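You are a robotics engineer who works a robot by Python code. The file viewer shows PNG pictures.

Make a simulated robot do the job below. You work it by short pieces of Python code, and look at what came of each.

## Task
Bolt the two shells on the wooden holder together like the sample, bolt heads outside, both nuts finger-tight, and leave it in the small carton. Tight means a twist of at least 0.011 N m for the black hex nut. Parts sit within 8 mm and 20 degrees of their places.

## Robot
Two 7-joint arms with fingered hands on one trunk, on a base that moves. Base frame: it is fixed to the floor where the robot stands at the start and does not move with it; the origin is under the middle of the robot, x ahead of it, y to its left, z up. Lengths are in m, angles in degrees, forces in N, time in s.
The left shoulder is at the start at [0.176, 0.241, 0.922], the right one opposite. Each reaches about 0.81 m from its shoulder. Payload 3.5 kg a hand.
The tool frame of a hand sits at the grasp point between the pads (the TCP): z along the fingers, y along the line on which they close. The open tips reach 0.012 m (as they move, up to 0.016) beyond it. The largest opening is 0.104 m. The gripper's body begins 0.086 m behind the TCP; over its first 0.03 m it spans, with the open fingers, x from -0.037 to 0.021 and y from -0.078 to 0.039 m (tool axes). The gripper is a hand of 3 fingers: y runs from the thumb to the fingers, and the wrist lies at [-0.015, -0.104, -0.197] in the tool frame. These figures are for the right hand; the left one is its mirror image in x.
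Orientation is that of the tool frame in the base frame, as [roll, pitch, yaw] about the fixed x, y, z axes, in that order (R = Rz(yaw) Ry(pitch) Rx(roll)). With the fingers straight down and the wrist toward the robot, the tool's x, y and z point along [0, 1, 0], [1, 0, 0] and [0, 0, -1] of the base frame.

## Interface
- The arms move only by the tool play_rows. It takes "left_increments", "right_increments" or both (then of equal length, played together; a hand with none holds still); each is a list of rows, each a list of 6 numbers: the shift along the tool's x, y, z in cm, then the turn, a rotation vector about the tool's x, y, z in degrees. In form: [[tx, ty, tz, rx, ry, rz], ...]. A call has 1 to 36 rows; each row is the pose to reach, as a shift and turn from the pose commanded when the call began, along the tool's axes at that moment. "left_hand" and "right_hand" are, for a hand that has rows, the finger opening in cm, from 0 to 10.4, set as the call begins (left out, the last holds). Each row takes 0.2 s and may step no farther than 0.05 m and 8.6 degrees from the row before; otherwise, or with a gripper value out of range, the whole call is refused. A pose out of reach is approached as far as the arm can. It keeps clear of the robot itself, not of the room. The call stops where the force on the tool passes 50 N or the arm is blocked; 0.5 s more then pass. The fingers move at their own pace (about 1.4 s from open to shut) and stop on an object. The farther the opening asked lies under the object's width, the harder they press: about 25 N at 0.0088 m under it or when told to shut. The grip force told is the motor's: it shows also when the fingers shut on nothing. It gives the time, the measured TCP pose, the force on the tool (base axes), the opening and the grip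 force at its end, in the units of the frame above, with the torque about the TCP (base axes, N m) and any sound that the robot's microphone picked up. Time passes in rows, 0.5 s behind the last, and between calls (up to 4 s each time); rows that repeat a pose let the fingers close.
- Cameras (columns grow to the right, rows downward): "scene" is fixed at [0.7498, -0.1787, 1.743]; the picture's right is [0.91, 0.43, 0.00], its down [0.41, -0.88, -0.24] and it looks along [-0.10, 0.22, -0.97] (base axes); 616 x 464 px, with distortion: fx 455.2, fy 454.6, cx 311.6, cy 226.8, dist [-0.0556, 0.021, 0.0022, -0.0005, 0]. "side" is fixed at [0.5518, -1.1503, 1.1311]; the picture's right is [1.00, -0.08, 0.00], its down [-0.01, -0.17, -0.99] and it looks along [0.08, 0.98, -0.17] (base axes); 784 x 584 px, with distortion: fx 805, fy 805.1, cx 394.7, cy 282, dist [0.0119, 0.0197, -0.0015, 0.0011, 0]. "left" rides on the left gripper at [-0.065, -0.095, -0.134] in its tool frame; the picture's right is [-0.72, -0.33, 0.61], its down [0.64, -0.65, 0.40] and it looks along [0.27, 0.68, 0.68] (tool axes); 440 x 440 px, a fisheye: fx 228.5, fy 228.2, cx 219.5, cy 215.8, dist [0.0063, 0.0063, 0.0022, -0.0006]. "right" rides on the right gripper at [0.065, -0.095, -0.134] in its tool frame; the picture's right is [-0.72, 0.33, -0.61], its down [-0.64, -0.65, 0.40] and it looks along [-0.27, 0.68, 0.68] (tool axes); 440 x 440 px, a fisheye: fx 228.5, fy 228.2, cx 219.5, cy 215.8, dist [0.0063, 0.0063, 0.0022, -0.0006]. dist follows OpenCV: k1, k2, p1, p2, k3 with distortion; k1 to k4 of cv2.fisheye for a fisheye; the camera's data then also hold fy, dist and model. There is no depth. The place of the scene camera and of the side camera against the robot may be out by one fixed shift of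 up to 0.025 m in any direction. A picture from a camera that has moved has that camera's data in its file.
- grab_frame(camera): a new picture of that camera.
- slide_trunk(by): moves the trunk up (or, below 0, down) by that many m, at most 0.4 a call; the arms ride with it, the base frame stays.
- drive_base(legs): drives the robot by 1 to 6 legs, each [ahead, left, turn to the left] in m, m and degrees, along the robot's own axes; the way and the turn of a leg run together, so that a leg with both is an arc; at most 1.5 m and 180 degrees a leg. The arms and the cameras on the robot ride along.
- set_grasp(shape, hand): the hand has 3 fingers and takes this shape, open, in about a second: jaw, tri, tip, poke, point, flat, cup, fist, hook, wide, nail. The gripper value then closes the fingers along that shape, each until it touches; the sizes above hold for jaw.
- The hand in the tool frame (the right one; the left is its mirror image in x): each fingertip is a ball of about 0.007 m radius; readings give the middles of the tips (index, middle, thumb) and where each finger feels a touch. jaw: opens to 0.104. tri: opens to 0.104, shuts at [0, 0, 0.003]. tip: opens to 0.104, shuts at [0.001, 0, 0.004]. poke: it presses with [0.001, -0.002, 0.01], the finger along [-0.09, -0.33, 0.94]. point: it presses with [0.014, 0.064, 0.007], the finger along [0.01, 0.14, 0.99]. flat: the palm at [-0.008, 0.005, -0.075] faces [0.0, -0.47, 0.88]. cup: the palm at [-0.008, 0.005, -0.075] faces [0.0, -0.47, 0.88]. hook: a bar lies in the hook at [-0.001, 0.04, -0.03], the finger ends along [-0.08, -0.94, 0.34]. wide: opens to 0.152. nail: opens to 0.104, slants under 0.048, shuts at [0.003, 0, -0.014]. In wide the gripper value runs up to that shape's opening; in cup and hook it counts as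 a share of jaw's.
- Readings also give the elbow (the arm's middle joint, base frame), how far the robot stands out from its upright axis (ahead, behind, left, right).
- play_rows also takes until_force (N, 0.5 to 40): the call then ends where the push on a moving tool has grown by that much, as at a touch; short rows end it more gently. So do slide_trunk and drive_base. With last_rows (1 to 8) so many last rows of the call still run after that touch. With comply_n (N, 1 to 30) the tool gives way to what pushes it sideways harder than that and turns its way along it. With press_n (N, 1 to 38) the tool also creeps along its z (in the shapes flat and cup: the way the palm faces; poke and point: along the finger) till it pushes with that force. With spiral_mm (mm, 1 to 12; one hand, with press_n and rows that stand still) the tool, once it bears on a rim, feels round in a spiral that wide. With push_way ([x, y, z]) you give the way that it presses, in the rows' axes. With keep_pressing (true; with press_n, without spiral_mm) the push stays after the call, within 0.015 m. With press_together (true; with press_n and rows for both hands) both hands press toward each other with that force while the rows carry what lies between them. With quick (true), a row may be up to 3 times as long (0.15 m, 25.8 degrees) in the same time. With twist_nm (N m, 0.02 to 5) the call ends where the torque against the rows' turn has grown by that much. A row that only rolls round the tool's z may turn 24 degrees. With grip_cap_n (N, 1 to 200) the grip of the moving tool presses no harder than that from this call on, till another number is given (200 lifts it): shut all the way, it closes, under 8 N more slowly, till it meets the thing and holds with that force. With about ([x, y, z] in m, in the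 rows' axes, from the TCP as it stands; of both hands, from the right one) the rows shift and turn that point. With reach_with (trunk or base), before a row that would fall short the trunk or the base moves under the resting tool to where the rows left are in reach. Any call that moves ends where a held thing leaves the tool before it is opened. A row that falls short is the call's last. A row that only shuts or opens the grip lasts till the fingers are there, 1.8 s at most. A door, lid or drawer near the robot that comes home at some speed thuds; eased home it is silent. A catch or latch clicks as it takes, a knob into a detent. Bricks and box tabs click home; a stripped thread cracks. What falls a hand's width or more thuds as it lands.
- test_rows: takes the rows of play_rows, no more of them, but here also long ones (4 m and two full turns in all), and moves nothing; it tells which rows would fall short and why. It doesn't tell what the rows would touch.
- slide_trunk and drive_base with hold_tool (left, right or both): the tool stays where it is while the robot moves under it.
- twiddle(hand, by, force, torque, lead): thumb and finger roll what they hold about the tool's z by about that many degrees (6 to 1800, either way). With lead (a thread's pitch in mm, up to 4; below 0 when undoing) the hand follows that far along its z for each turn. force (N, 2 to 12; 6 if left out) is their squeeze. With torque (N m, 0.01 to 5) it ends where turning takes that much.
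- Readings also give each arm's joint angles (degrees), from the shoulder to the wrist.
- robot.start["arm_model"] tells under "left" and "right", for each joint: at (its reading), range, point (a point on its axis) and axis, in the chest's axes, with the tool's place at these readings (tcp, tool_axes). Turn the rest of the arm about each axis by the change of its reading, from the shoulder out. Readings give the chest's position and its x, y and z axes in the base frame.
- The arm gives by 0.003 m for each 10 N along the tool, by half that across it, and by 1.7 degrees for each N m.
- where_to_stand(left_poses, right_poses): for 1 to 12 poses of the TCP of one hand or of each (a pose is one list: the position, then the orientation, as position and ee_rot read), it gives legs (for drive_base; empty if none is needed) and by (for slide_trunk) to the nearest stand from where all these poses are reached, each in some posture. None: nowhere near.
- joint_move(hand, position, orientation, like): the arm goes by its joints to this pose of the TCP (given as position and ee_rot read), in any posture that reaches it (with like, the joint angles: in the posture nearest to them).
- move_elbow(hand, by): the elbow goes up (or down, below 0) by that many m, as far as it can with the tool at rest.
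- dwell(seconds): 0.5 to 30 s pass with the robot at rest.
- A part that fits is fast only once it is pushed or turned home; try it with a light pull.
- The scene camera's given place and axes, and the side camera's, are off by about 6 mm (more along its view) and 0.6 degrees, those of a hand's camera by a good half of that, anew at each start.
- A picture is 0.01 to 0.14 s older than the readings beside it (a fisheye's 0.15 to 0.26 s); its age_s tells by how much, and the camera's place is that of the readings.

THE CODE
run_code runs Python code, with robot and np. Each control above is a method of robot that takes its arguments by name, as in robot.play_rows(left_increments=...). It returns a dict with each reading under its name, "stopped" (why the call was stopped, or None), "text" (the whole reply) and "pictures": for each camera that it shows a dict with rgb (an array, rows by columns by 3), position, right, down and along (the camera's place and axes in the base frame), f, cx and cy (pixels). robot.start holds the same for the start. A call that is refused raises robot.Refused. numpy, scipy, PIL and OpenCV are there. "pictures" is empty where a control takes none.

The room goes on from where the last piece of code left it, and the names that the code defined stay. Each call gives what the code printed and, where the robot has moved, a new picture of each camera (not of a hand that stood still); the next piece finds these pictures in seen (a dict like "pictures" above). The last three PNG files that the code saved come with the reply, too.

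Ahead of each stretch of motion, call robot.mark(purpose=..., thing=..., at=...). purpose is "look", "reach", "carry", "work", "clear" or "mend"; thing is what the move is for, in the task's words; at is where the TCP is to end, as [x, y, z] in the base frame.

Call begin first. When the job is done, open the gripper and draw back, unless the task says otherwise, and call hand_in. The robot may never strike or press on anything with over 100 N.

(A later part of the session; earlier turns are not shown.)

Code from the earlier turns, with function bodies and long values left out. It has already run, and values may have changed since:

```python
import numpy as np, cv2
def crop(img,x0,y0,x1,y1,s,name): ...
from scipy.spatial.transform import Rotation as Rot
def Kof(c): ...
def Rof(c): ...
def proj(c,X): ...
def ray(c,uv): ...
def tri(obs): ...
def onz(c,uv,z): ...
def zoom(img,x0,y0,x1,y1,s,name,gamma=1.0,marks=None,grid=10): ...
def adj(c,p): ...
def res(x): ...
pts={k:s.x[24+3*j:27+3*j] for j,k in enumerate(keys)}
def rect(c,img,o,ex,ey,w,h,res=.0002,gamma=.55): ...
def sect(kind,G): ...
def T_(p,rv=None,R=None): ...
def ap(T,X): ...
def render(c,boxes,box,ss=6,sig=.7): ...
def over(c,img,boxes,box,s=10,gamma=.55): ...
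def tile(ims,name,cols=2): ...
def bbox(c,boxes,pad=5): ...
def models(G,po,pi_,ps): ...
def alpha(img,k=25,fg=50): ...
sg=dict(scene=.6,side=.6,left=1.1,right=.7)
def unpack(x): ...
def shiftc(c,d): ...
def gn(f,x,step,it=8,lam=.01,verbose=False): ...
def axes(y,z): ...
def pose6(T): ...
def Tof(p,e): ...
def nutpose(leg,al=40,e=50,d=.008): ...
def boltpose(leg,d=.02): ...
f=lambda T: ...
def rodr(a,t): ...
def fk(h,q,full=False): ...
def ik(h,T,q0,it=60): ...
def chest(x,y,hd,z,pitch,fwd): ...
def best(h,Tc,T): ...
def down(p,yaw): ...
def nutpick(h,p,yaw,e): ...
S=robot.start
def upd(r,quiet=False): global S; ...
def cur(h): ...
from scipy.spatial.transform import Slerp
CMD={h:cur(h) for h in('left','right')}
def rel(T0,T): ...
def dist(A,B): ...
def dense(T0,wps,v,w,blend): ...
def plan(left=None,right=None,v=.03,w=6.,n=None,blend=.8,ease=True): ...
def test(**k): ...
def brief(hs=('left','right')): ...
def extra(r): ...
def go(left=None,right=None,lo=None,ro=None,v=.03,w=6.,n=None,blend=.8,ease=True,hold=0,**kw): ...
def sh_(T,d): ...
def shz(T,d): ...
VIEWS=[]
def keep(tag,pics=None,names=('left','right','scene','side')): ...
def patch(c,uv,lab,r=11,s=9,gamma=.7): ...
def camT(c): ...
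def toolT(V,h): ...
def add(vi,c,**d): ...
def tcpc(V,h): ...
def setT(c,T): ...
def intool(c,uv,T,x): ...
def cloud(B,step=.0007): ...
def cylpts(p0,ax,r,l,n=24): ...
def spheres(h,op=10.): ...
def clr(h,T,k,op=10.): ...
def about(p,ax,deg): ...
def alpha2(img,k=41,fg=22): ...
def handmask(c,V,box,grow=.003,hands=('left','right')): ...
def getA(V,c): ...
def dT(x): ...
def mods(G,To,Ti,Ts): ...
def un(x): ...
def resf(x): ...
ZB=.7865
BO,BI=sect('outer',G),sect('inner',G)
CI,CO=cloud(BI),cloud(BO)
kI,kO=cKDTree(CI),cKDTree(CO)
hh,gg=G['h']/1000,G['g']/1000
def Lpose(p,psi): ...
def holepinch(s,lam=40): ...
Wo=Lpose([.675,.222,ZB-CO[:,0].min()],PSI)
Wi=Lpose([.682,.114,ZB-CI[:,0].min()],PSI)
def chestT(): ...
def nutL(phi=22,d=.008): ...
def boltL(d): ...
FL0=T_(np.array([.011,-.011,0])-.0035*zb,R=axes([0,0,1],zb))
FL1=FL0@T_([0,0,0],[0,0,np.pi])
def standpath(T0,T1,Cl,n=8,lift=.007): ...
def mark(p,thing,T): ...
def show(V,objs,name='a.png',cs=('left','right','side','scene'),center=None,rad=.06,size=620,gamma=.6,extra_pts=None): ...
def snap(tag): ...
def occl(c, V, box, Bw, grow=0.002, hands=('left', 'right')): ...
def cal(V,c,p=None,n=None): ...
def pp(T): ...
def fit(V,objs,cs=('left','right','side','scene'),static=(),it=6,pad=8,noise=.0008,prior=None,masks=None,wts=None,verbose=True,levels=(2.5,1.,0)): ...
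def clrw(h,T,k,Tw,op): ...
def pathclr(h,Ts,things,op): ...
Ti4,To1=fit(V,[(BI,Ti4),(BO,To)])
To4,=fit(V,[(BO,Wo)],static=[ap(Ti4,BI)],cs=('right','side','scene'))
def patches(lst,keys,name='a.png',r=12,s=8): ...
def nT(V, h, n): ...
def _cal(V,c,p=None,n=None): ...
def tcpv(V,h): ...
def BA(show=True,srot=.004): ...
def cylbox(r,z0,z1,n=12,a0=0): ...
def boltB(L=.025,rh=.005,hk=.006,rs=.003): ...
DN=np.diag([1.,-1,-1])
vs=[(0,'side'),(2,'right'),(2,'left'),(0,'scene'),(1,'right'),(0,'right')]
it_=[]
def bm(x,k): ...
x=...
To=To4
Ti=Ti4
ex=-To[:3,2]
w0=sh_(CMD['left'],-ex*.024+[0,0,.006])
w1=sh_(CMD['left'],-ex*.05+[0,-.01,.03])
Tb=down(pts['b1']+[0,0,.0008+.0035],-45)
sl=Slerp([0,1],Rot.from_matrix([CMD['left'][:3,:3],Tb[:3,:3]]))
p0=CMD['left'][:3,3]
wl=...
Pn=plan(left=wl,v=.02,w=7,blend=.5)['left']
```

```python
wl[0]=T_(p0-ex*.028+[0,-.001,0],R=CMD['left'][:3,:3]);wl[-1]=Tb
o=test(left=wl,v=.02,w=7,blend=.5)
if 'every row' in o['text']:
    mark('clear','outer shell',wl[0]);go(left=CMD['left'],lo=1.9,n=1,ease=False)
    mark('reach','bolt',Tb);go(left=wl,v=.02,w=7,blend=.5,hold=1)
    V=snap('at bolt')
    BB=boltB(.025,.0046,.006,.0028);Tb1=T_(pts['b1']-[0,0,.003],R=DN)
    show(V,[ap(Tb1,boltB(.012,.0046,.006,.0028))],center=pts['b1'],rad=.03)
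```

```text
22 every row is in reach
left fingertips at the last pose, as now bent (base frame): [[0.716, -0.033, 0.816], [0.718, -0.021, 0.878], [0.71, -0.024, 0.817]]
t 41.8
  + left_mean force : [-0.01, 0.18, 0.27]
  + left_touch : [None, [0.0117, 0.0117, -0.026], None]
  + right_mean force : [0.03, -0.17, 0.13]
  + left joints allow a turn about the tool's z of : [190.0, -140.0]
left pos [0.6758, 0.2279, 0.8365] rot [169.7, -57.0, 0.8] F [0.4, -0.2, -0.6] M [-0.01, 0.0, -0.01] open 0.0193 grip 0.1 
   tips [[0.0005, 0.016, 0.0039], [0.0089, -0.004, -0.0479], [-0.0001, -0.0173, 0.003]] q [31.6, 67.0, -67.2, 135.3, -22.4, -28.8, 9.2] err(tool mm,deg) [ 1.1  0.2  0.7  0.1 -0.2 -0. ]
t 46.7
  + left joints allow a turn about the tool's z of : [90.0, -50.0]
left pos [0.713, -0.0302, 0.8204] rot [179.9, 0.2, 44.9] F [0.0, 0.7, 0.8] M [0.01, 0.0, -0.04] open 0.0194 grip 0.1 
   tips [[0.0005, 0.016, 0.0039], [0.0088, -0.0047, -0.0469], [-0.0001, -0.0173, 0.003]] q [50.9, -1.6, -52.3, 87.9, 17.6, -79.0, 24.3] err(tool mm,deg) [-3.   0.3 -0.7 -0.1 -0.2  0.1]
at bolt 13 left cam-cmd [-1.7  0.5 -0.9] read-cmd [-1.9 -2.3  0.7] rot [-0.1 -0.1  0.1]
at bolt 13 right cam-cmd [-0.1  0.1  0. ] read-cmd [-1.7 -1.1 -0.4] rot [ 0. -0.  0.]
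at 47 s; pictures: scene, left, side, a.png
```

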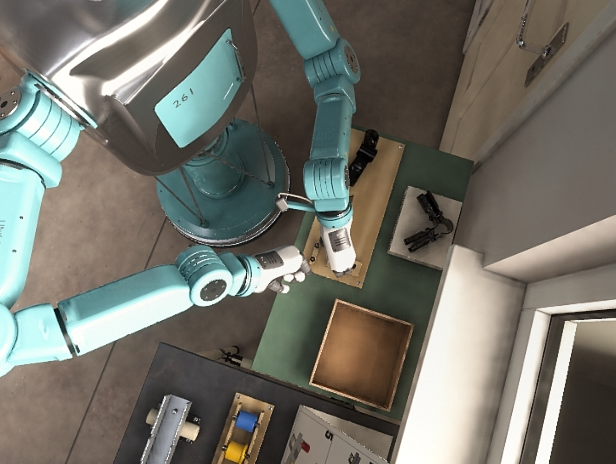

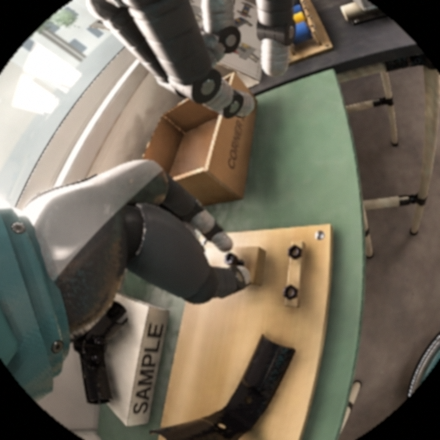

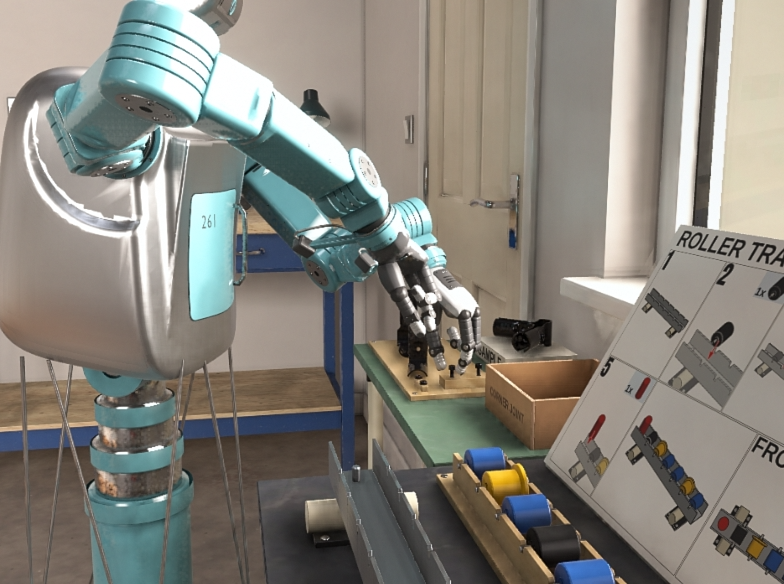

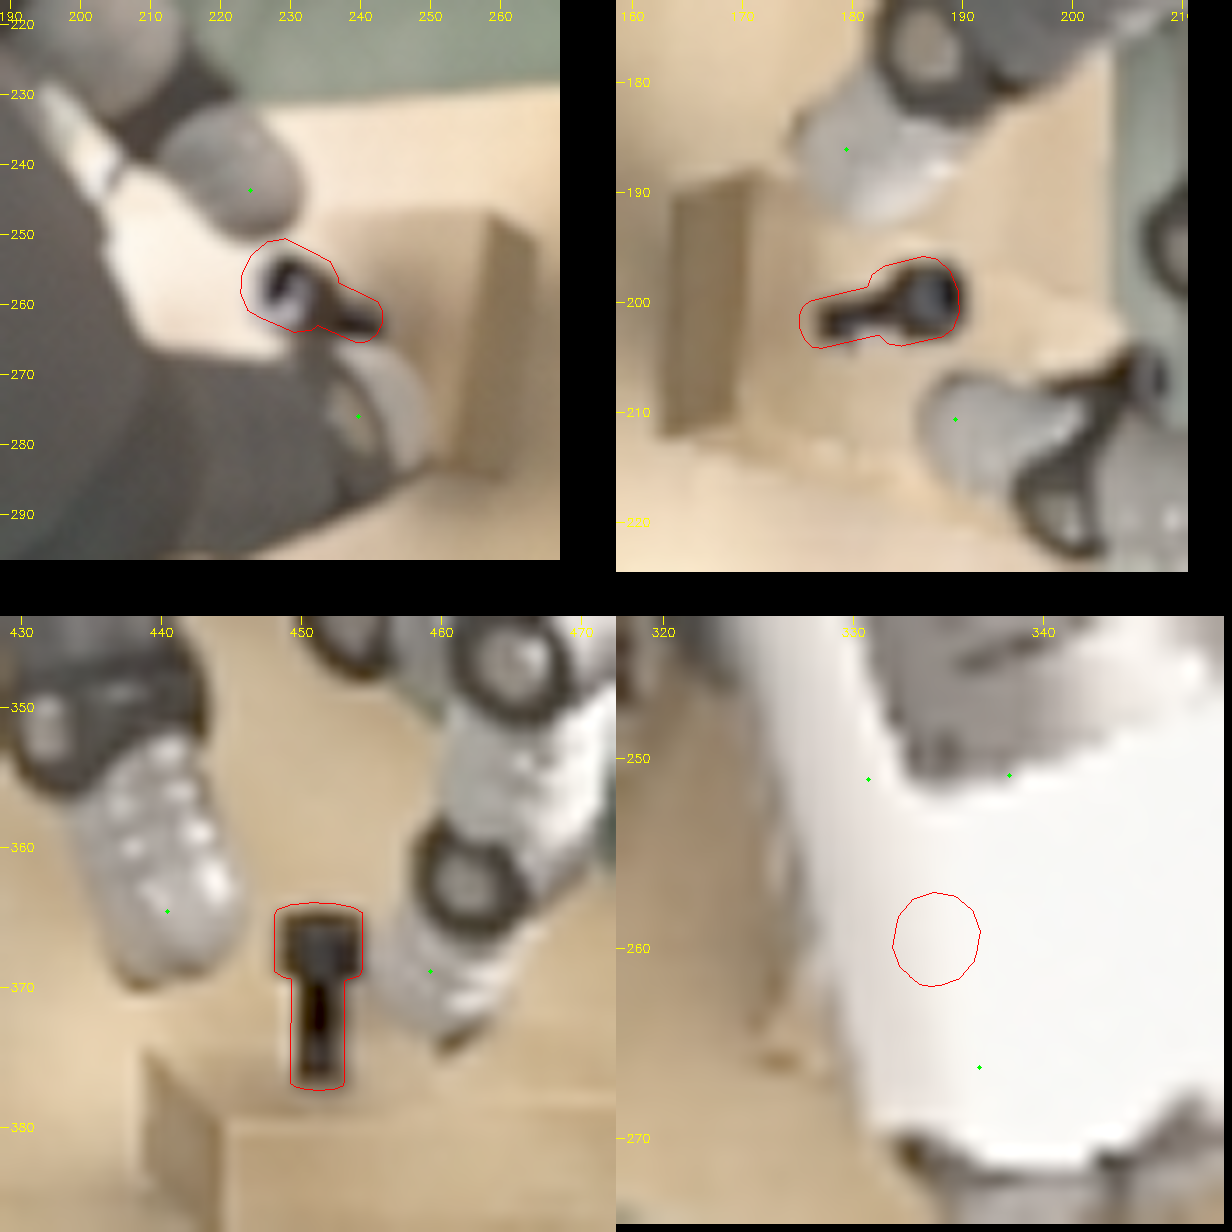

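```python
cs,cr,cl=[cal(V,c) for c in('side','right','left')];Rt=CMD['left'][:3,:3]
H_=tri([(cs,np.array((451.4,366.8))),(cr,np.array((186.2,199.5)))])[0]
I_=tri([(cs,np.array((459.7,368.8))),(cr,np.array((191.3,211.5)))]);T__=tri([(cs,np.array((440.7,364.7))),(cr,np.array((181.3,186.2)))]);print(I_,T__)
m=(I_[0]+T__[0])/2;print('head rel mid (tool mm)',(Rt.T@(H_-m)*1000).round(1),'sep',(Rt.T@(I_[0]-T__[0])*1000).round(1))
for z in(1.5,2.5,3.5):
    o,d=ray(cl,(230.3,257.7));Tt=np.linalg.inv(tcpv(V,'left'));o=ap(Tt,o);d=Tt[:3,:3]@d;print(((o+d*(z/1000-o[2])/d[2])*1000).round(1))
zoom(V['left']['rgb'],275,220,335,315,11,'a.png',.7);
```

```text
(array([ 0.7258952 , -0.03939651,  0.81606476]), [array([ 0.4, -0.5]), array([-0.7,  0. ])]) (array([ 0.70197848, -0.01497358,  0.81626789]), [array([ 0.5, -0.6]), array([-0.9, -0. ])])
head rel mid (tool mm) [1.1 1.  0.7] sep [-0.4 34.2  0.2]
[-0.2 -0.3  1.5]
[0.3 0.4 2.5]
[0.7 1.1 3.5]
at 47 s; pictures: a.png
```

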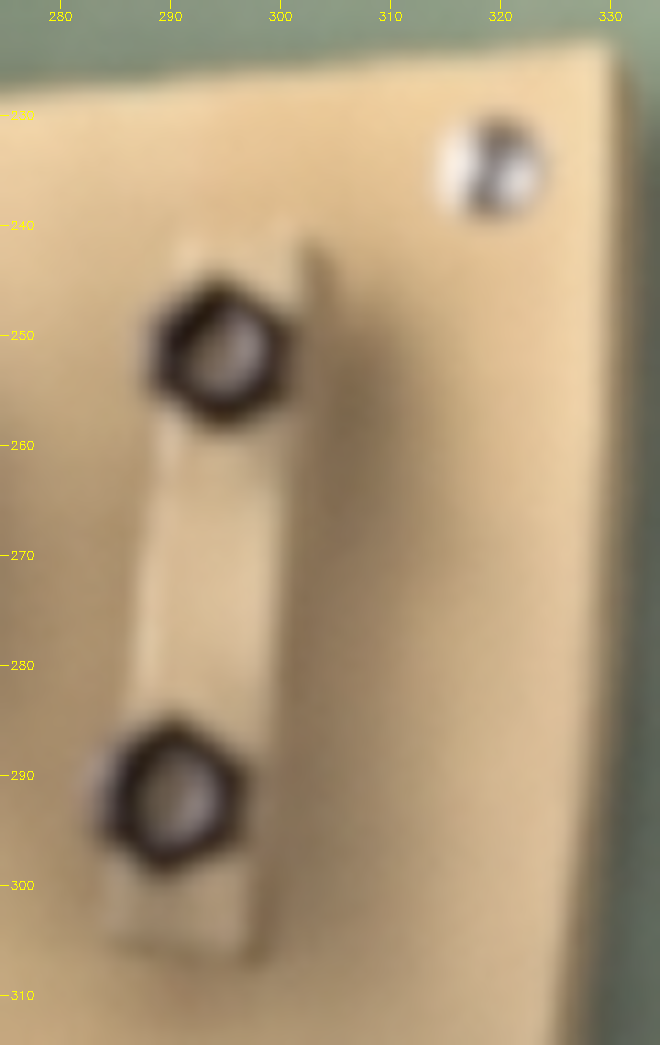

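```python
Vn=V
T=shz(CMD['left'],[.0009,.001,0]);mark('reach','bolt',T)
go(left=T,n=1,ease=False)
go(left=T,lo=0,n=1,ease=False,hold=4,grip_cap_n=10)
V=snap('bolt gripped');show(V,[ap(Tb1,boltB(.012,.0043,.0055,.0025))],center=pts['b1'],rad=.03)
```

```text
t 47.2
  + left joints allow a turn about the tool's z of : [90.0, -50.0]
left pos [0.7144, -0.0289, 0.8193] rot [179.8, 0.2, 45.0] F [0.5, 0.7, -0.5] M [-0.03, 0.01, -0.01] open 0.0194 grip 0.0 
   tips [[0.0005, 0.016, 0.0039], [0.0088, -0.0047, -0.0469], [-0.0001, -0.0173, 0.003]] q [50.9, -1.5, -52.2, 87.9, 17.7, -78.9, 24.2] err(tool mm,deg) [-2.  -0.6  0.4 -0.2 -0.2 -0. ]
t 49.4
  + left_mean force : [0.45, -0.56, 0.18]
  + left_touch : [[-0.001, 0.0038, 0.004], None, [0.0001, -0.0054, 0.0015]]
  + right_mean force : [-0.06, -0.19, 0.27]
  + left joints allow a turn about the tool's z of : [90.0, -50.0]
left pos [0.7146, -0.029, 0.8193] rot [179.8, 0.2, 45.0] F [1.2, -0.3, -0.9] M [-0.03, -0.01, 0.06] open 0.0064 grip 10.0 
   tips [[-0.0003, 0.0092, 0.0048], [0.0096, -0.0026, -0.0568], [-0.0002, -0.0111, 0.0034]] q [50.9, -1.5, -52.2, 87.9, 17.7, -78.9, 24.2] err(tool mm,deg) [-1.9 -0.4  0.4 -0.2 -0.2 -0. ]
bolt gripped 14 left cam-cmd [-2.9 -0.3 -0.5] read-cmd [-1.6 -1.1 -0.4] rot [-0.1 -0.1  0. ]
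bolt gripped 14 right cam-cmd [-0.1  0.1 -0. ] read-cmd [-1.7 -1.1 -0.4] rot [-0.  0.  0.]
at 49 s; pictures: scene, left, side, a.png
```

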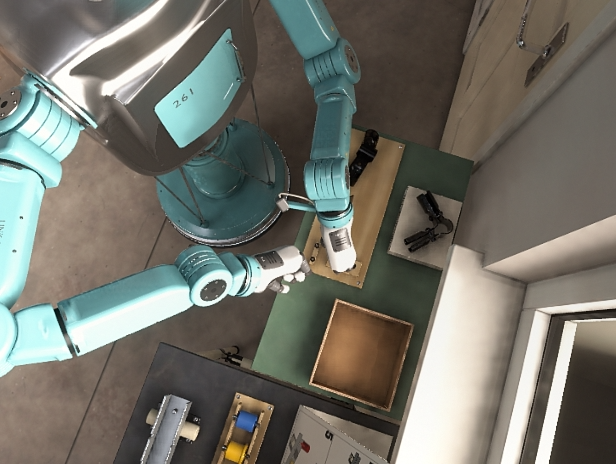

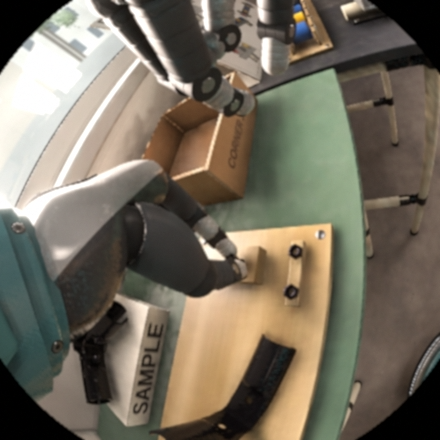

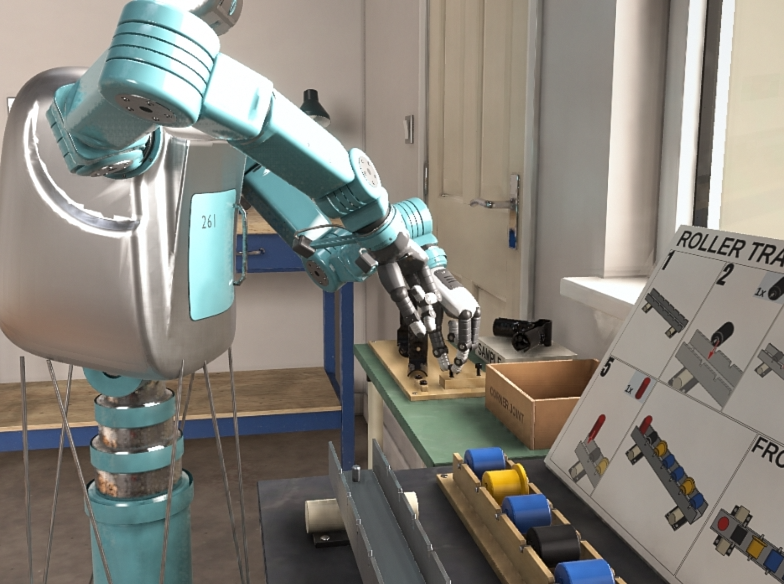

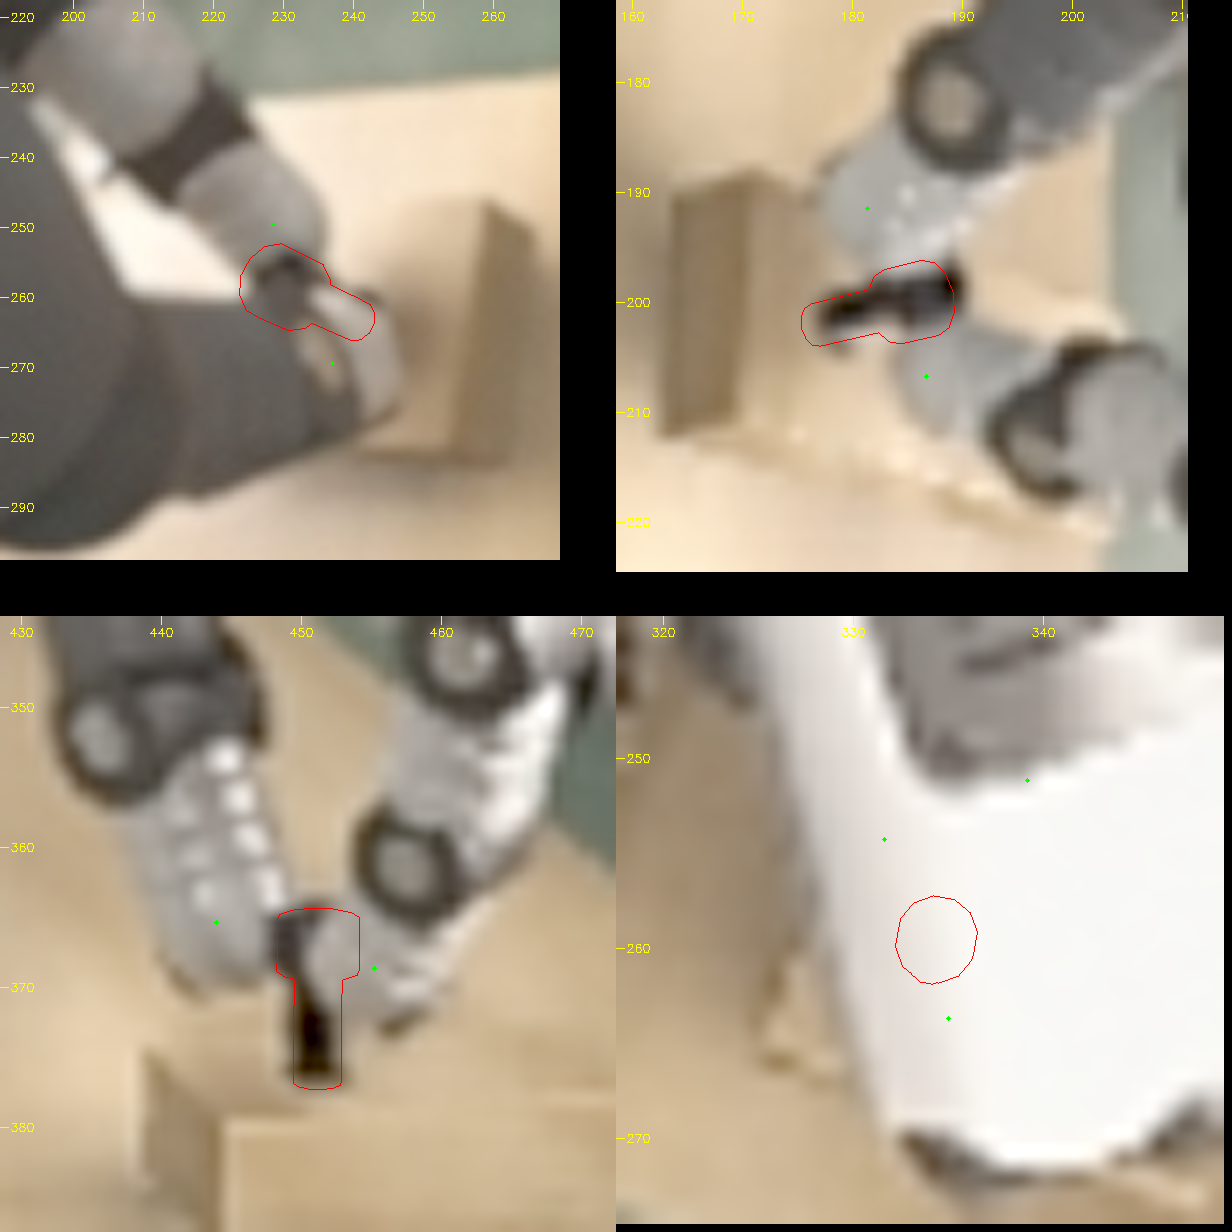

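```python
T=sh_(CMD['left'],[0,0,.035]);mark('carry','bolt',T)
go(left=T,n=5,hold=1)
V=snap('bolt lifted');show(V,[ap(sh_(Tb1,[0,0,.035]),boltB(.025,.0043,.0055,.0025))],center=pts['b1']+[0,0,.025],rad=.035)
```

```text
t 50.8
  + left_touch : [[-0.0008, 0.0046, 0.0041], None, [0.0001, -0.0064, 0.003]]
  + left joints allow a turn about the tool's z of : [90.0, -80.0]
left pos [0.7153, -0.0286, 0.8556] rot [179.8, 0.1, 45.0] F [-0.2, -0.1, 0.2] M [-0.03, -0.01, 0.03] open 0.0064 grip 10.4 
   tips [[-0.0003, 0.0092, 0.0048], [0.0086, -0.0027, -0.0593], [-0.0002, -0.0111, 0.0034]] q [56.4, -0.1, -54.2, 90.3, 22.5, -82.6, 27.8] err(tool mm,deg) [-1.1 -0.2 -0.9 -0.2 -0.1 -0. ]
bolt lifted 15 left cam-cmd [-0.8  1.   0.6] read-cmd [-0.9 -0.7  0.9] rot [-0.1 -0.1 -0.1]
bolt lifted 15 right cam-cmd [-0.1  0.2  0. ] read-cmd [-1.8 -1.  -0.3] rot [-0. -0.  0.]
at 51 s; pictures: scene, left, side, a.png
```

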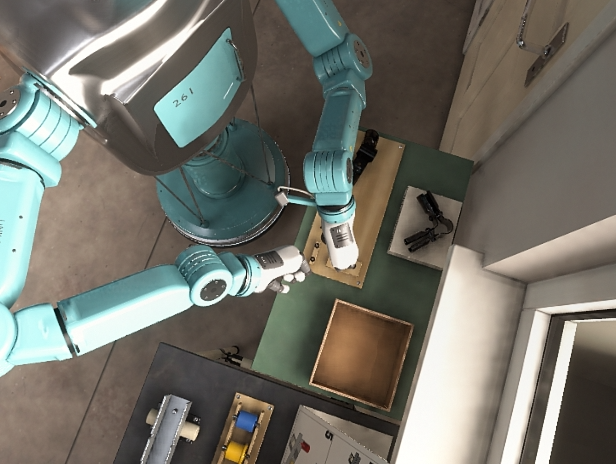

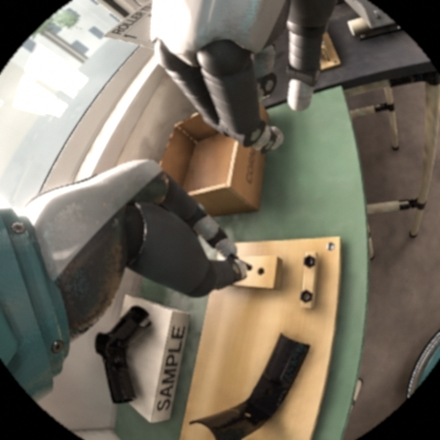

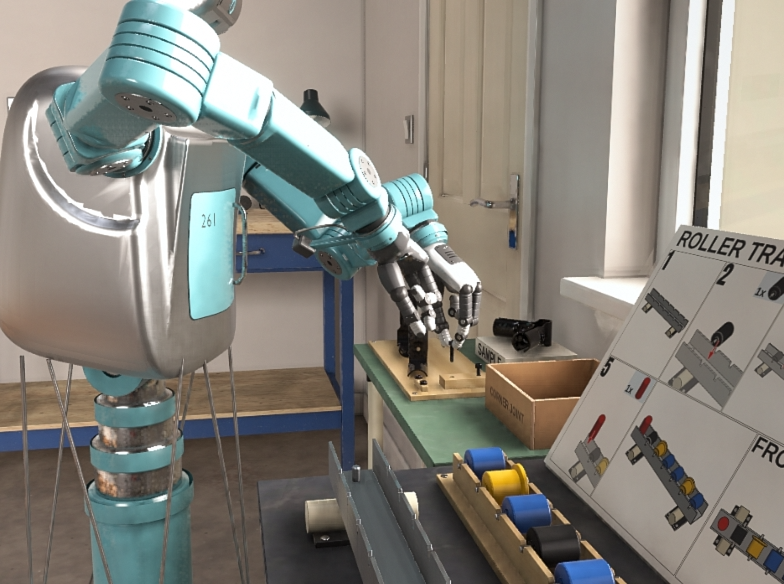

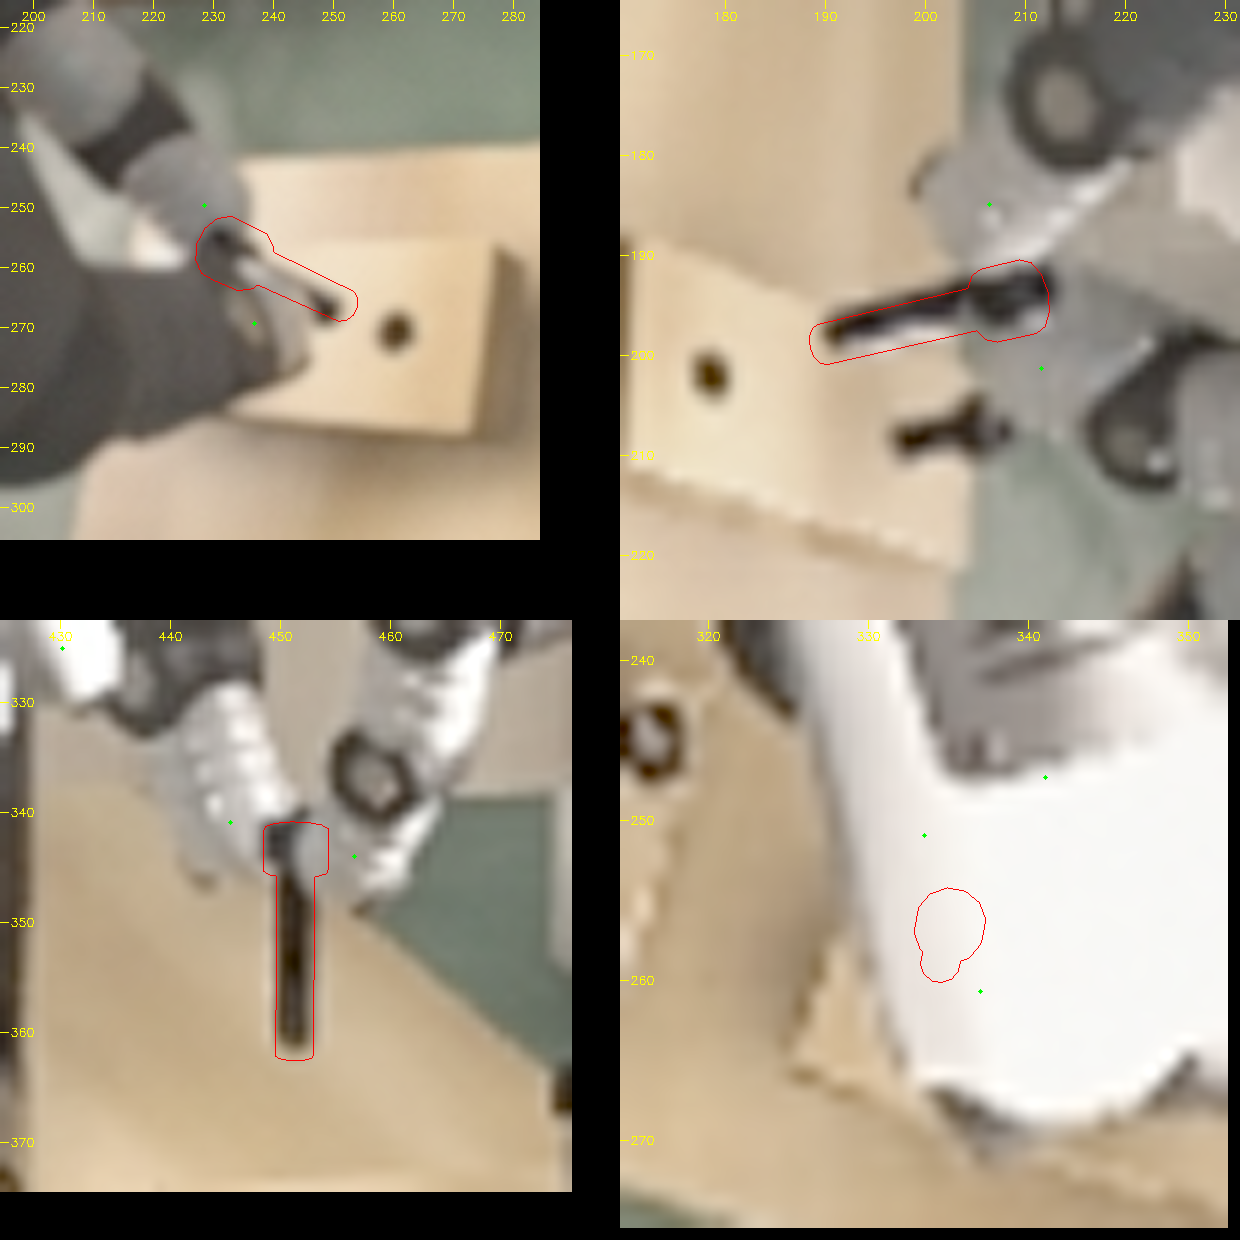

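```python
cs,cr,cl=[cal(V,c) for c in('side','right','left')]
tipW,r1=tri([(cs,np.array((451.2,361.0))),(cr,np.array((191.0,197.6)))]);headW,r2=tri([(cs,np.array((451.2,343.0))),(cr,np.array((209.2,193.7)))])
print(tipW,r1,headW,r2,'axis in tool',(CMD['left'][:3,:3].T@(tipW-headW)*1000).round(1))
def raytool(V,h,uv,z):
    o,d=ray(cal(V,h),uv);Tt=np.linalg.inv(tcpv(V,h));o=ap(Tt,o);d=Tt[:3,:3]@d;return ((o+d*(z/1000-o[2])/d[2])*1000).round(1)
for z in(28,30,32):print(raytool(V,'left',(248.8,267),z))
def follow(h,Ts,q,Tc=None):
    Tc=chestT() if Tc is None else Tc;out=[]
    for T in Ts:
        q,e,m=ik(h,np.linalg.inv(Tc)@T,q,22);out.append((q.copy(),e,m))
    return out
def flippath(W,n=6):
    A=W@FL0;B=W@FL1;exx=-W[:3,2];p=A[:3,3]
    A1=about(p,exx,-45)@A;B1=about(p,exx,-45)@B
    return [about(p,exx,-a)@A for a in np.linspace(0,45,n)]+[about(p,[0,0,1],-a)@A1 for a in np.linspace(0,180,4*n)[1:]]+[about(p,exx,-a)@B for a in np.linspace(45,0,n)[1:]]
fp=flippath(To);print(fp[5][:3,2].round(2),fp[17][:3,1].round(2),np.abs(fp[28]-about(fp[0][:3,3],-To[:3,2],-45)@To@FL1).max().round(3))
for q0 in([77,-8,-87,41,-54,83,21],[77,-8,-87,41,126,-83,-159]):
    print(q0)
    for q,e,m in follow('right',fp,q0)[::3]:print('  ',q.round(),round(e,3),round(m))
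```

```text
[ 0.71507015 -0.02628608  0.82377328] [array([ 0. , -0.1]), array([-0.1,  0. ])] [ 0.71488387 -0.02686534  0.85081475] [array([ 0.1, -0.2]), array([-0.3,  0. ])] axis in tool [ 0.5 -0.3 27. ]
[-0.2 -1.5 28. ]
[ 0.6 -0.3 30. ]
[ 1.3  0.8 32. ]
[-0.   -0.01 -1.  ] [0.18 0.98 0.  ] 0.017
[77, -8, -87, 41, -54, 83, 21]
   [ 78. -11. -86.  36. -54.  86.  18.] 0.0 12
   [ 83. -23. -91.   8. -66. 100.  29.] 0.123 0
   [  85.  -23. -107.    8.  -55.  102.   48.] 0.175 0
   [ 83. -23. -90.  11. -67.  92.  66.] 0.114 0
   [ 83. -12. -90.  49. -68.  71. 102.] 0.0 11
   [ 84.  -2. -94.  69. -77.  52. 134.] 0.0 21
   [  57.   -2.  -61.   83. -128.   72.  162.] 0.0 10
   [  37.  -13.  -45.   92. -163.   83.  172.] 0.0 0
   [  26.  -19.  -44.  100. -164.   84.  172.] 0.171 0
   [  10.  -23.  -44.  113. -164.   83.  172.] 0.352 0
   [  -2.  -23.  -31.  112. -164.   71.  172.] 0.235 0
   [   1.  -23.  -15.  106. -164.   65.  172.] 0.143 0
[77, -8, -87, 41, 126, -83, -159]
   [  72.  -12.  -71.   36.  109.  -91. -159.] 0.0 11
   [  83.  -23.  -90.   24.  114.  -96. -143.] 0.026 0
   [  84.  -21.  -89.   24.  107. -101. -123.] 0.101 2
   [  83.  -23.  -90.   11.  113.  -92. -114.] 0.114 0
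   [ 76. -12. -77.  49.  97. -78. -77.] 0.0 11
   [ 71.  -3. -75.  69.  83. -66. -45.] 0.0 20
   [ 69.   2. -77.  83.  64. -60. -10.] 0.0 25
   [ 66.   3. -78.  92.  42. -65.  24.] 0.0 26
   [ 64.  -1. -80.  95.  25. -77.  52.] 0.0 22
   [ 62.  -7. -81.  91.  16. -92.  73.] 0.0 16
   [ 55.  -0. -76.  99.  12. -84.  84.] 0.0 23
   [ 39.  10. -64. 105.  10. -55.  84.] 0.0 33
at 51 s; pictures: none, as the robot has not moved
```

```python
# board-constrained refit of the standing shells from the latest still views
To,Ti=fit(VIEWS[13],[(BO,To),(BI,Ti)],cs=('right','side','scene'));print(np.round(rel(Wo,To),2),np.round(rel(Wi,Ti),2),ap(To,CO)[:,2].min(),ap(Ti,CI)[:,2].min())
def level(T,Cl):
    ey=T[:3,1];W=Lpose(T[:3,3],np.degrees(np.arctan2(-ey[0],ey[1])));h0=ap(T,[hh,0,0]);W[:3,3]+=h0-ap(W,[hh,0,0]);W[2,3]=ZB-Cl[:,0].min();return W
To=level(To,CO);print(pp(To),np.round(rel(Wo,To),2))
TIP=np.array([.0006,-.0004,.0305])
def boltTool(W,gap):   # tool pose with the bolt's tip gap m outside the outer plate's face
    R=W[:3,:3]@axes([0,0,-1],[0,-1,0]);return T_(ap(W,[hh,gg+.001+gap,0])-R@TIP,R=R)
Tpre=boltTool(To,.007);ex,ey=-To[:3,2],To[:3,1]
sl=Slerp([0,1],Rot.from_matrix([CMD['left'][:3,:3],Tpre[:3,:3]]))
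wl=[T_([.715,.02,.925],R=sl(.12).as_matrix()),T_([.705,.2,.94],R=sl(.55).as_matrix()),T_(Tpre[:3,3]+ey*.035+[0,0,.055],R=sl(.9).as_matrix()),sh_(Tpre,ey*.015+[0,0,.005]),Tpre]
Pn=plan(left=wl,v=.03,w=7,blend=.8)['left'];print(len(Pn))
pathclr('left',Pn,[('inner',kI,Ti),('outer',kO,To)],8)
print('tip',[round(float(min(kO.query(ap(np.linalg.inv(To)@T,TIP))[0],kI.query(ap(np.linalg.inv(Ti)@T,TIP))[0]))*1000-2.5,1) for T in Pn])
test(left=wl,v=.03,w=7,blend=.8)
def edgepinch(xs=.031,phi=30):
    f=np.radians(phi);z=np.array([-np.sin(f),np.cos(f),0]);return T_(np.array([xs,-gg,0])-.0035*z,R=axes([0,0,-1],z))
Rpre=sh_(shz(Ti@edgepinch(),[0,0,-.075]),[0,0,.03]);print(pp(Rpre))
q1,e,m=ik('right',np.linalg.inv(chestT())@Rpre,[45,20,-65,110,30,-40,60]);q0=np.array(S['right_joint angles']);print(q1.round(),e,m)
for u in np.linspace(0,1,11):
    T,ps_,_=fk('right',q0*(1-u)+q1*u,True);T=chestT()@T
    print(T[:3,3].round(3),'cam',ap(T,[.065,-.095,-.134]).round(3),'wrist',ap(chestT(),ps_[5]).round(2),'inner',clrw('right',T,kI,Ti,20))
```

```text
fit 353.7 moved [ 0.6 -0.7 -0.3  0.1  0.1 -0.1  1.8 -0.2 -0.   0.5 -1.1 -3.6] cam offs [-1.  -0.1 -1. ]
[-0.   -0.05 -0.19  1.78  0.2   0.4 ] [ 0.2  -0.59 -0.01  1.92 -1.02 -4.3 ] 0.7864003709946648 0.7824643552711119
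solution.py:74: UserWarning: Gimbal lock detected. Setting third angle to zero since it is not possible to uniquely determine all angles.
[676.9 221.4 802.3  -6.2 -90.    0. ] [ 0.   -0.03 -0.2   1.78  0.    0.  ]
20
inner [74.0, 80.0, 79.4, 75.4, 67.4, 56.5, 53.1, 60.4, 76.1, 94.8, 113.2, 127.1, 140.7, 156.5, 173.7, 184.9, 180.5, 169.2, 160.4, 153.7]
outer [159.6, 157.1, 155.5, 156.2, 150.9, 138.7, 120.8, 97.9, 77.7, 60.5, 45.9, 33.7, 24.4, 24.7, 37.0, 47.0, 44.2, 34.7, 28.8, 23.7]
holder [63.3, 74.9, 92.3, 114.3, 127.1, 130.5, 132.7, 135.0, 137.5, 140.0, 139.0, 131.5, 121.5, 111.6, 101.8, 78.2, 46.3, 23.2, 10.6, 8.4]
tip [68.3, 70.8, 78.8, 83.0, 68.8, 51.3, 39.8, 39.9, 53.2, 73.5, 54.3, 35.8, 19.0, 9.7, 13.9, 24.7, 21.4, 11.8, 10.8, 5.5]
20 every row is in reach
left fingertips at the last pose, as now bent (base frame): [[0.691, 0.261, 0.832], [0.686, 0.325, 0.822], [0.671, 0.265, 0.831]]
[671.6  29.1 879.4 177.5 -64.3  86.1]
[ 32.  43. -46. 115.  55. -27.  62.] 2.0918249684875095e-16 28.515992546903036
[ 0.665 -0.114  0.896] cam [ 0.522 -0.141  0.996] wrist [ 0.56 -0.17  1.08] inner 152.3
[ 0.63  -0.03   0.899] cam [ 0.522 -0.074  1.033] wrist [ 0.57 -0.16  1.07] inner 108.9
[0.615 0.039 0.937] cam [ 0.555 -0.044  1.081] wrist [ 0.57 -0.14  1.06] inner 82.3
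[0.628 0.077 0.987] cam [ 0.609 -0.054  1.104] wrist [ 0.57 -0.13  1.05] inner 97.8
[0.664 0.083 1.024] cam [ 0.657 -0.085  1.079] wrist [ 0.57 -0.12  1.04] inner 106.5
[0.705 0.065 1.029] cam [ 0.672 -0.108  1.015] wrist [ 0.57 -0.11  1.02] inner 102.7
[0.733 0.041 1.002] cam [ 0.648 -0.104  0.946] wrist [ 0.57 -0.11  1.01] inner 100.4
[0.738 0.025 0.956] cam [ 0.598 -0.074  0.91 ] wrist [ 0.57 -0.11  1.  ] inner 102.6
[0.721 0.022 0.914] cam [ 0.556 -0.039  0.921] wrist [ 0.56 -0.12  0.98] inner 82.4
[0.695 0.027 0.888] cam [ 0.544 -0.028  0.961] wrist [ 0.56 -0.13  0.97] inner 55.3
[0.672 0.029 0.879] cam [ 0.565 -0.053  0.994] wrist [ 0.55 -0.14  0.95] inner 50.9
at 51 s; pictures: scene, side
```

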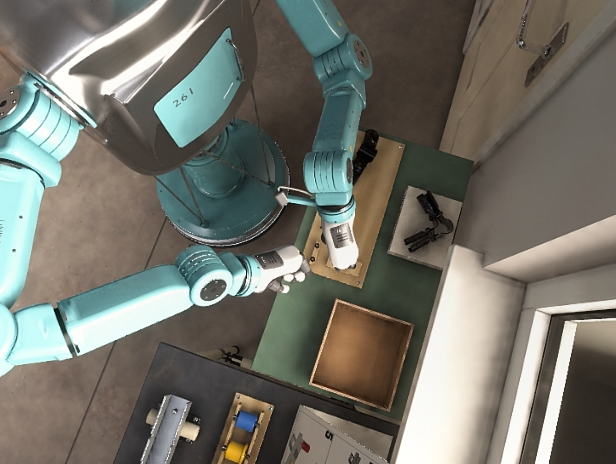

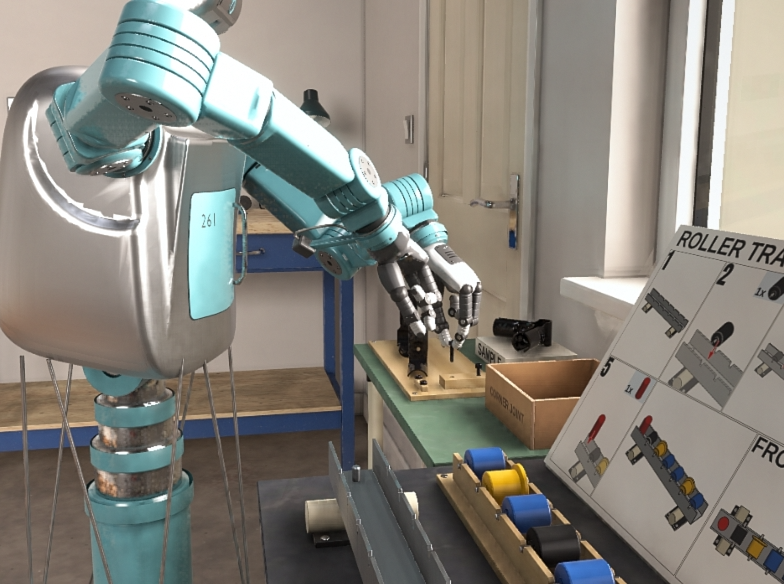

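```python
import warnings;warnings.filterwarnings('ignore')
Ti=level(Ti4,CI)
wl[1]=sh_(wl[1],[0,0,.012]);wl[2]=sh_(wl[2],[0,0,.012])
mark('carry','bolt',Tpre);go(left=wl,v=.03,w=7,blend=.8)
Rpre=sh_(shz(Ti@edgepinch(),[0,0,-.075]),[0,0,.03]);p6=f(Rpre);mark('reach','inner shell',Rpre)
r=upd(robot.joint_move(hand='right',position=p6[:3],orientation=p6[3:],like=[float(v) for v in q1]),True);CMD['right']=Rpre;print(r['t']);extra(r);brief()
V=snap('pre insert')
BB=boltB(.0245,.0043,.0055,.0025)
def boltW(Ttool,tip=None,ax=(0,0,1)):
    tip=TIP if tip is None else tip;R=axes([0,1,0],ax);return Ttool@T_(tip-R[:,2]*.0245,R=R)
show(V,[ap(To,BO),ap(boltW(CMD['left']),BB)],center=ap(To,[hh,.012,0]),rad=.045)
```

```text
t 55.3
  + left_touch : [[-0.0008, 0.0033, 0.0036], None, [-0.0012, -0.0043, 0.0031]]
  + left joints allow a turn about the tool's z of : [90.0, -180.0]
left pos [0.6802, 0.2652, 0.8323] rot [-67.4, 89.7, -163.9] F [0.2, 0.2, 0.0] M [0.01, -0.02, 0.03] open 0.0065 grip 10.1 
   tips [[-0.0003, 0.0092, 0.0048], [0.0086, -0.0027, -0.0593], [-0.0013, -0.011, 0.0029]] q [-5.0, 17.4, 11.7, 97.7, 112.2, -56.5, -4.6] err(tool mm,deg) [-0.4 -1.9  1.2  0.3 -0.1 -0.3]
60.2
  + left_touch : [[-0.0008, 0.0031, 0.0043], None, [-0.0015, -0.0043, 0.0032]]
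left pos [0.6804, 0.2656, 0.8324] rot [-84.6, 89.7, 179.0] F [0.0, 0.5, 0.3] M [-0.02, -0.02, -0.01] open 0.0065 grip 9.8 
   tips [[-0.0003, 0.0092, 0.0048], [0.0086, -0.0027, -0.0593], [-0.0013, -0.011, 0.0029]] q [-5.0, 17.4, 11.7, 97.7, 112.2, -56.5, -4.5] err(tool mm,deg) [-0.5 -1.7  0.8  0.2 -0.  -0.3]
right pos [0.6721, 0.0326, 0.8833] rot [179.8, -60.3, 83.7] F [0.5, 0.2, 0.2] M [0.02, 0.0, -0.06] open 0.0213 grip 0.1 
   tips [[0.0004, 0.0171, 0.0042], [-0.0093, -0.0038, -0.0475], [0.0, -0.0174, 0.0032]] q [31.6, 39.8, -42.6, 117.8, 50.0, -36.0, 65.2] err(tool mm,deg) [ 0.1 -0.3 -0.1  0.1  0.3 -0.1]
pre insert 16 left cam-cmd [-1.2  1.1  1. ] read-cmd [-1.8 -0.6  0.5] rot [ 0.3 -0.  -0.4]
pre insert 16 right cam-cmd [-0.3  1.2 -1.1] read-cmd [-0.3  0.   0.1] rot [ 0.1  0.1 -0. ]
at 60 s; pictures: scene, right, left, side, a.png
```

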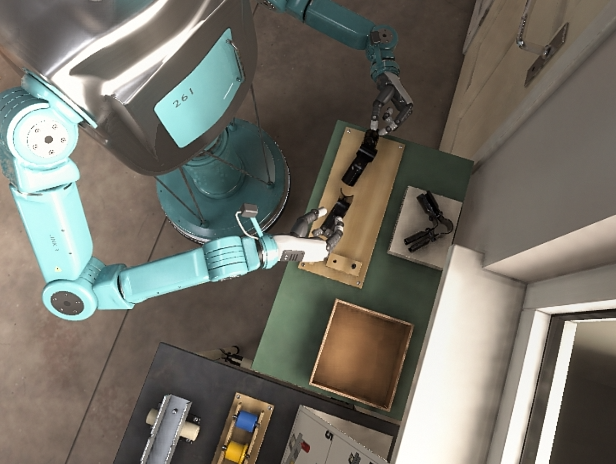

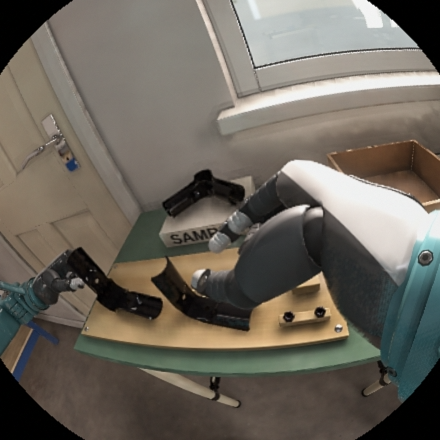

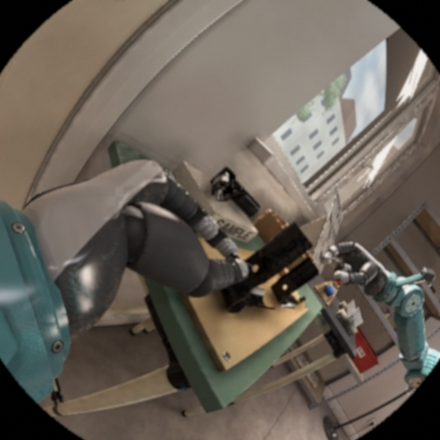

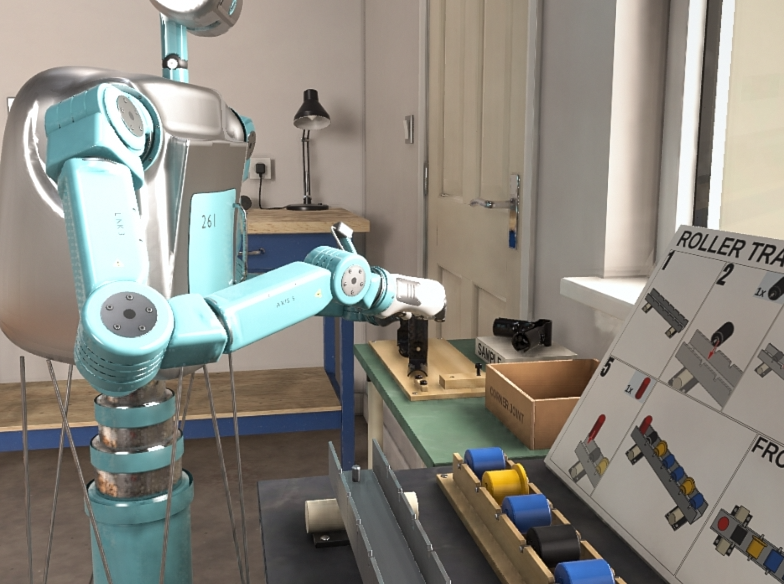

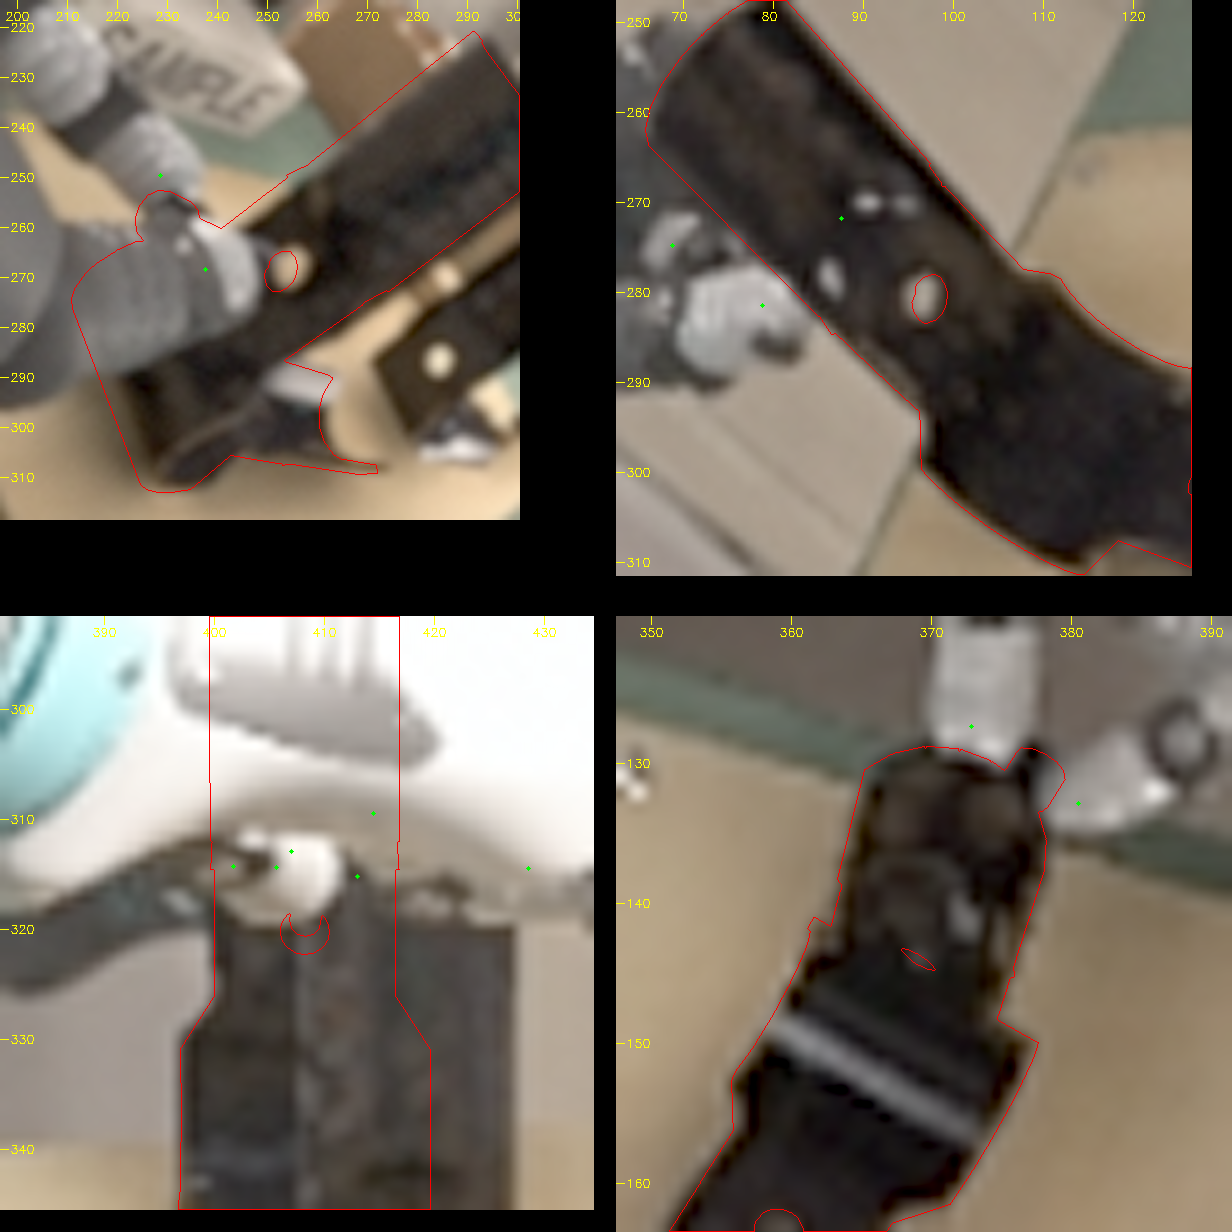

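```python
To2_,Ti2_=fit(V,[(BO,To),(BI,Ti)],cs=('left','right','side','scene'));print(np.round(rel(To,To2_),2),np.round(rel(Ti,Ti2_),2))
Tl=tcpv(V,'left');print('left true-cmd',((Tl-CMD['left'])[:3,3]*1000).round(1),'hole in tool',(ap(np.linalg.inv(Tl)@To2_,[hh,gg,0])*1000).round(1),'level',(ap(np.linalg.inv(Tl)@To,[hh,gg,0])*1000).round(1))
a=zoom(V['left']['rgb'],232,250,272,284,22,None,.6,grid=5);b=zoom(VIEWS[15]['left']['rgb'],232,250,272,284,22,None,.8,grid=5);tile([a,b],'a.png')
show(V,[ap(To2_,BO),ap(Ti2_,BI)],'b.png',center=ap(To,[hh,-.06,0]),rad=.12)
```

```text
fit 269.9 moved [ 0.9 -0.5  0.5 -0.1 -0.4 -0.4  0.2 -1.2  0.1 -0.3  0.3 -0.9] cam offs [ 0.8  0.1 -0.7  0.2 -0.2  0.3]
[ 0.1  -0.04  0.04 -0.06 -0.43 -0.5 ] [ 0.06 -0.08  0.01 -0.37  0.32 -1.  ]
left true-cmd [-0.4  1.2  0.3] hole in tool [-0.1 -0.2 40.3] level [ 1.   0.4 39.7]
at 60 s; pictures: a.png, b.png
```

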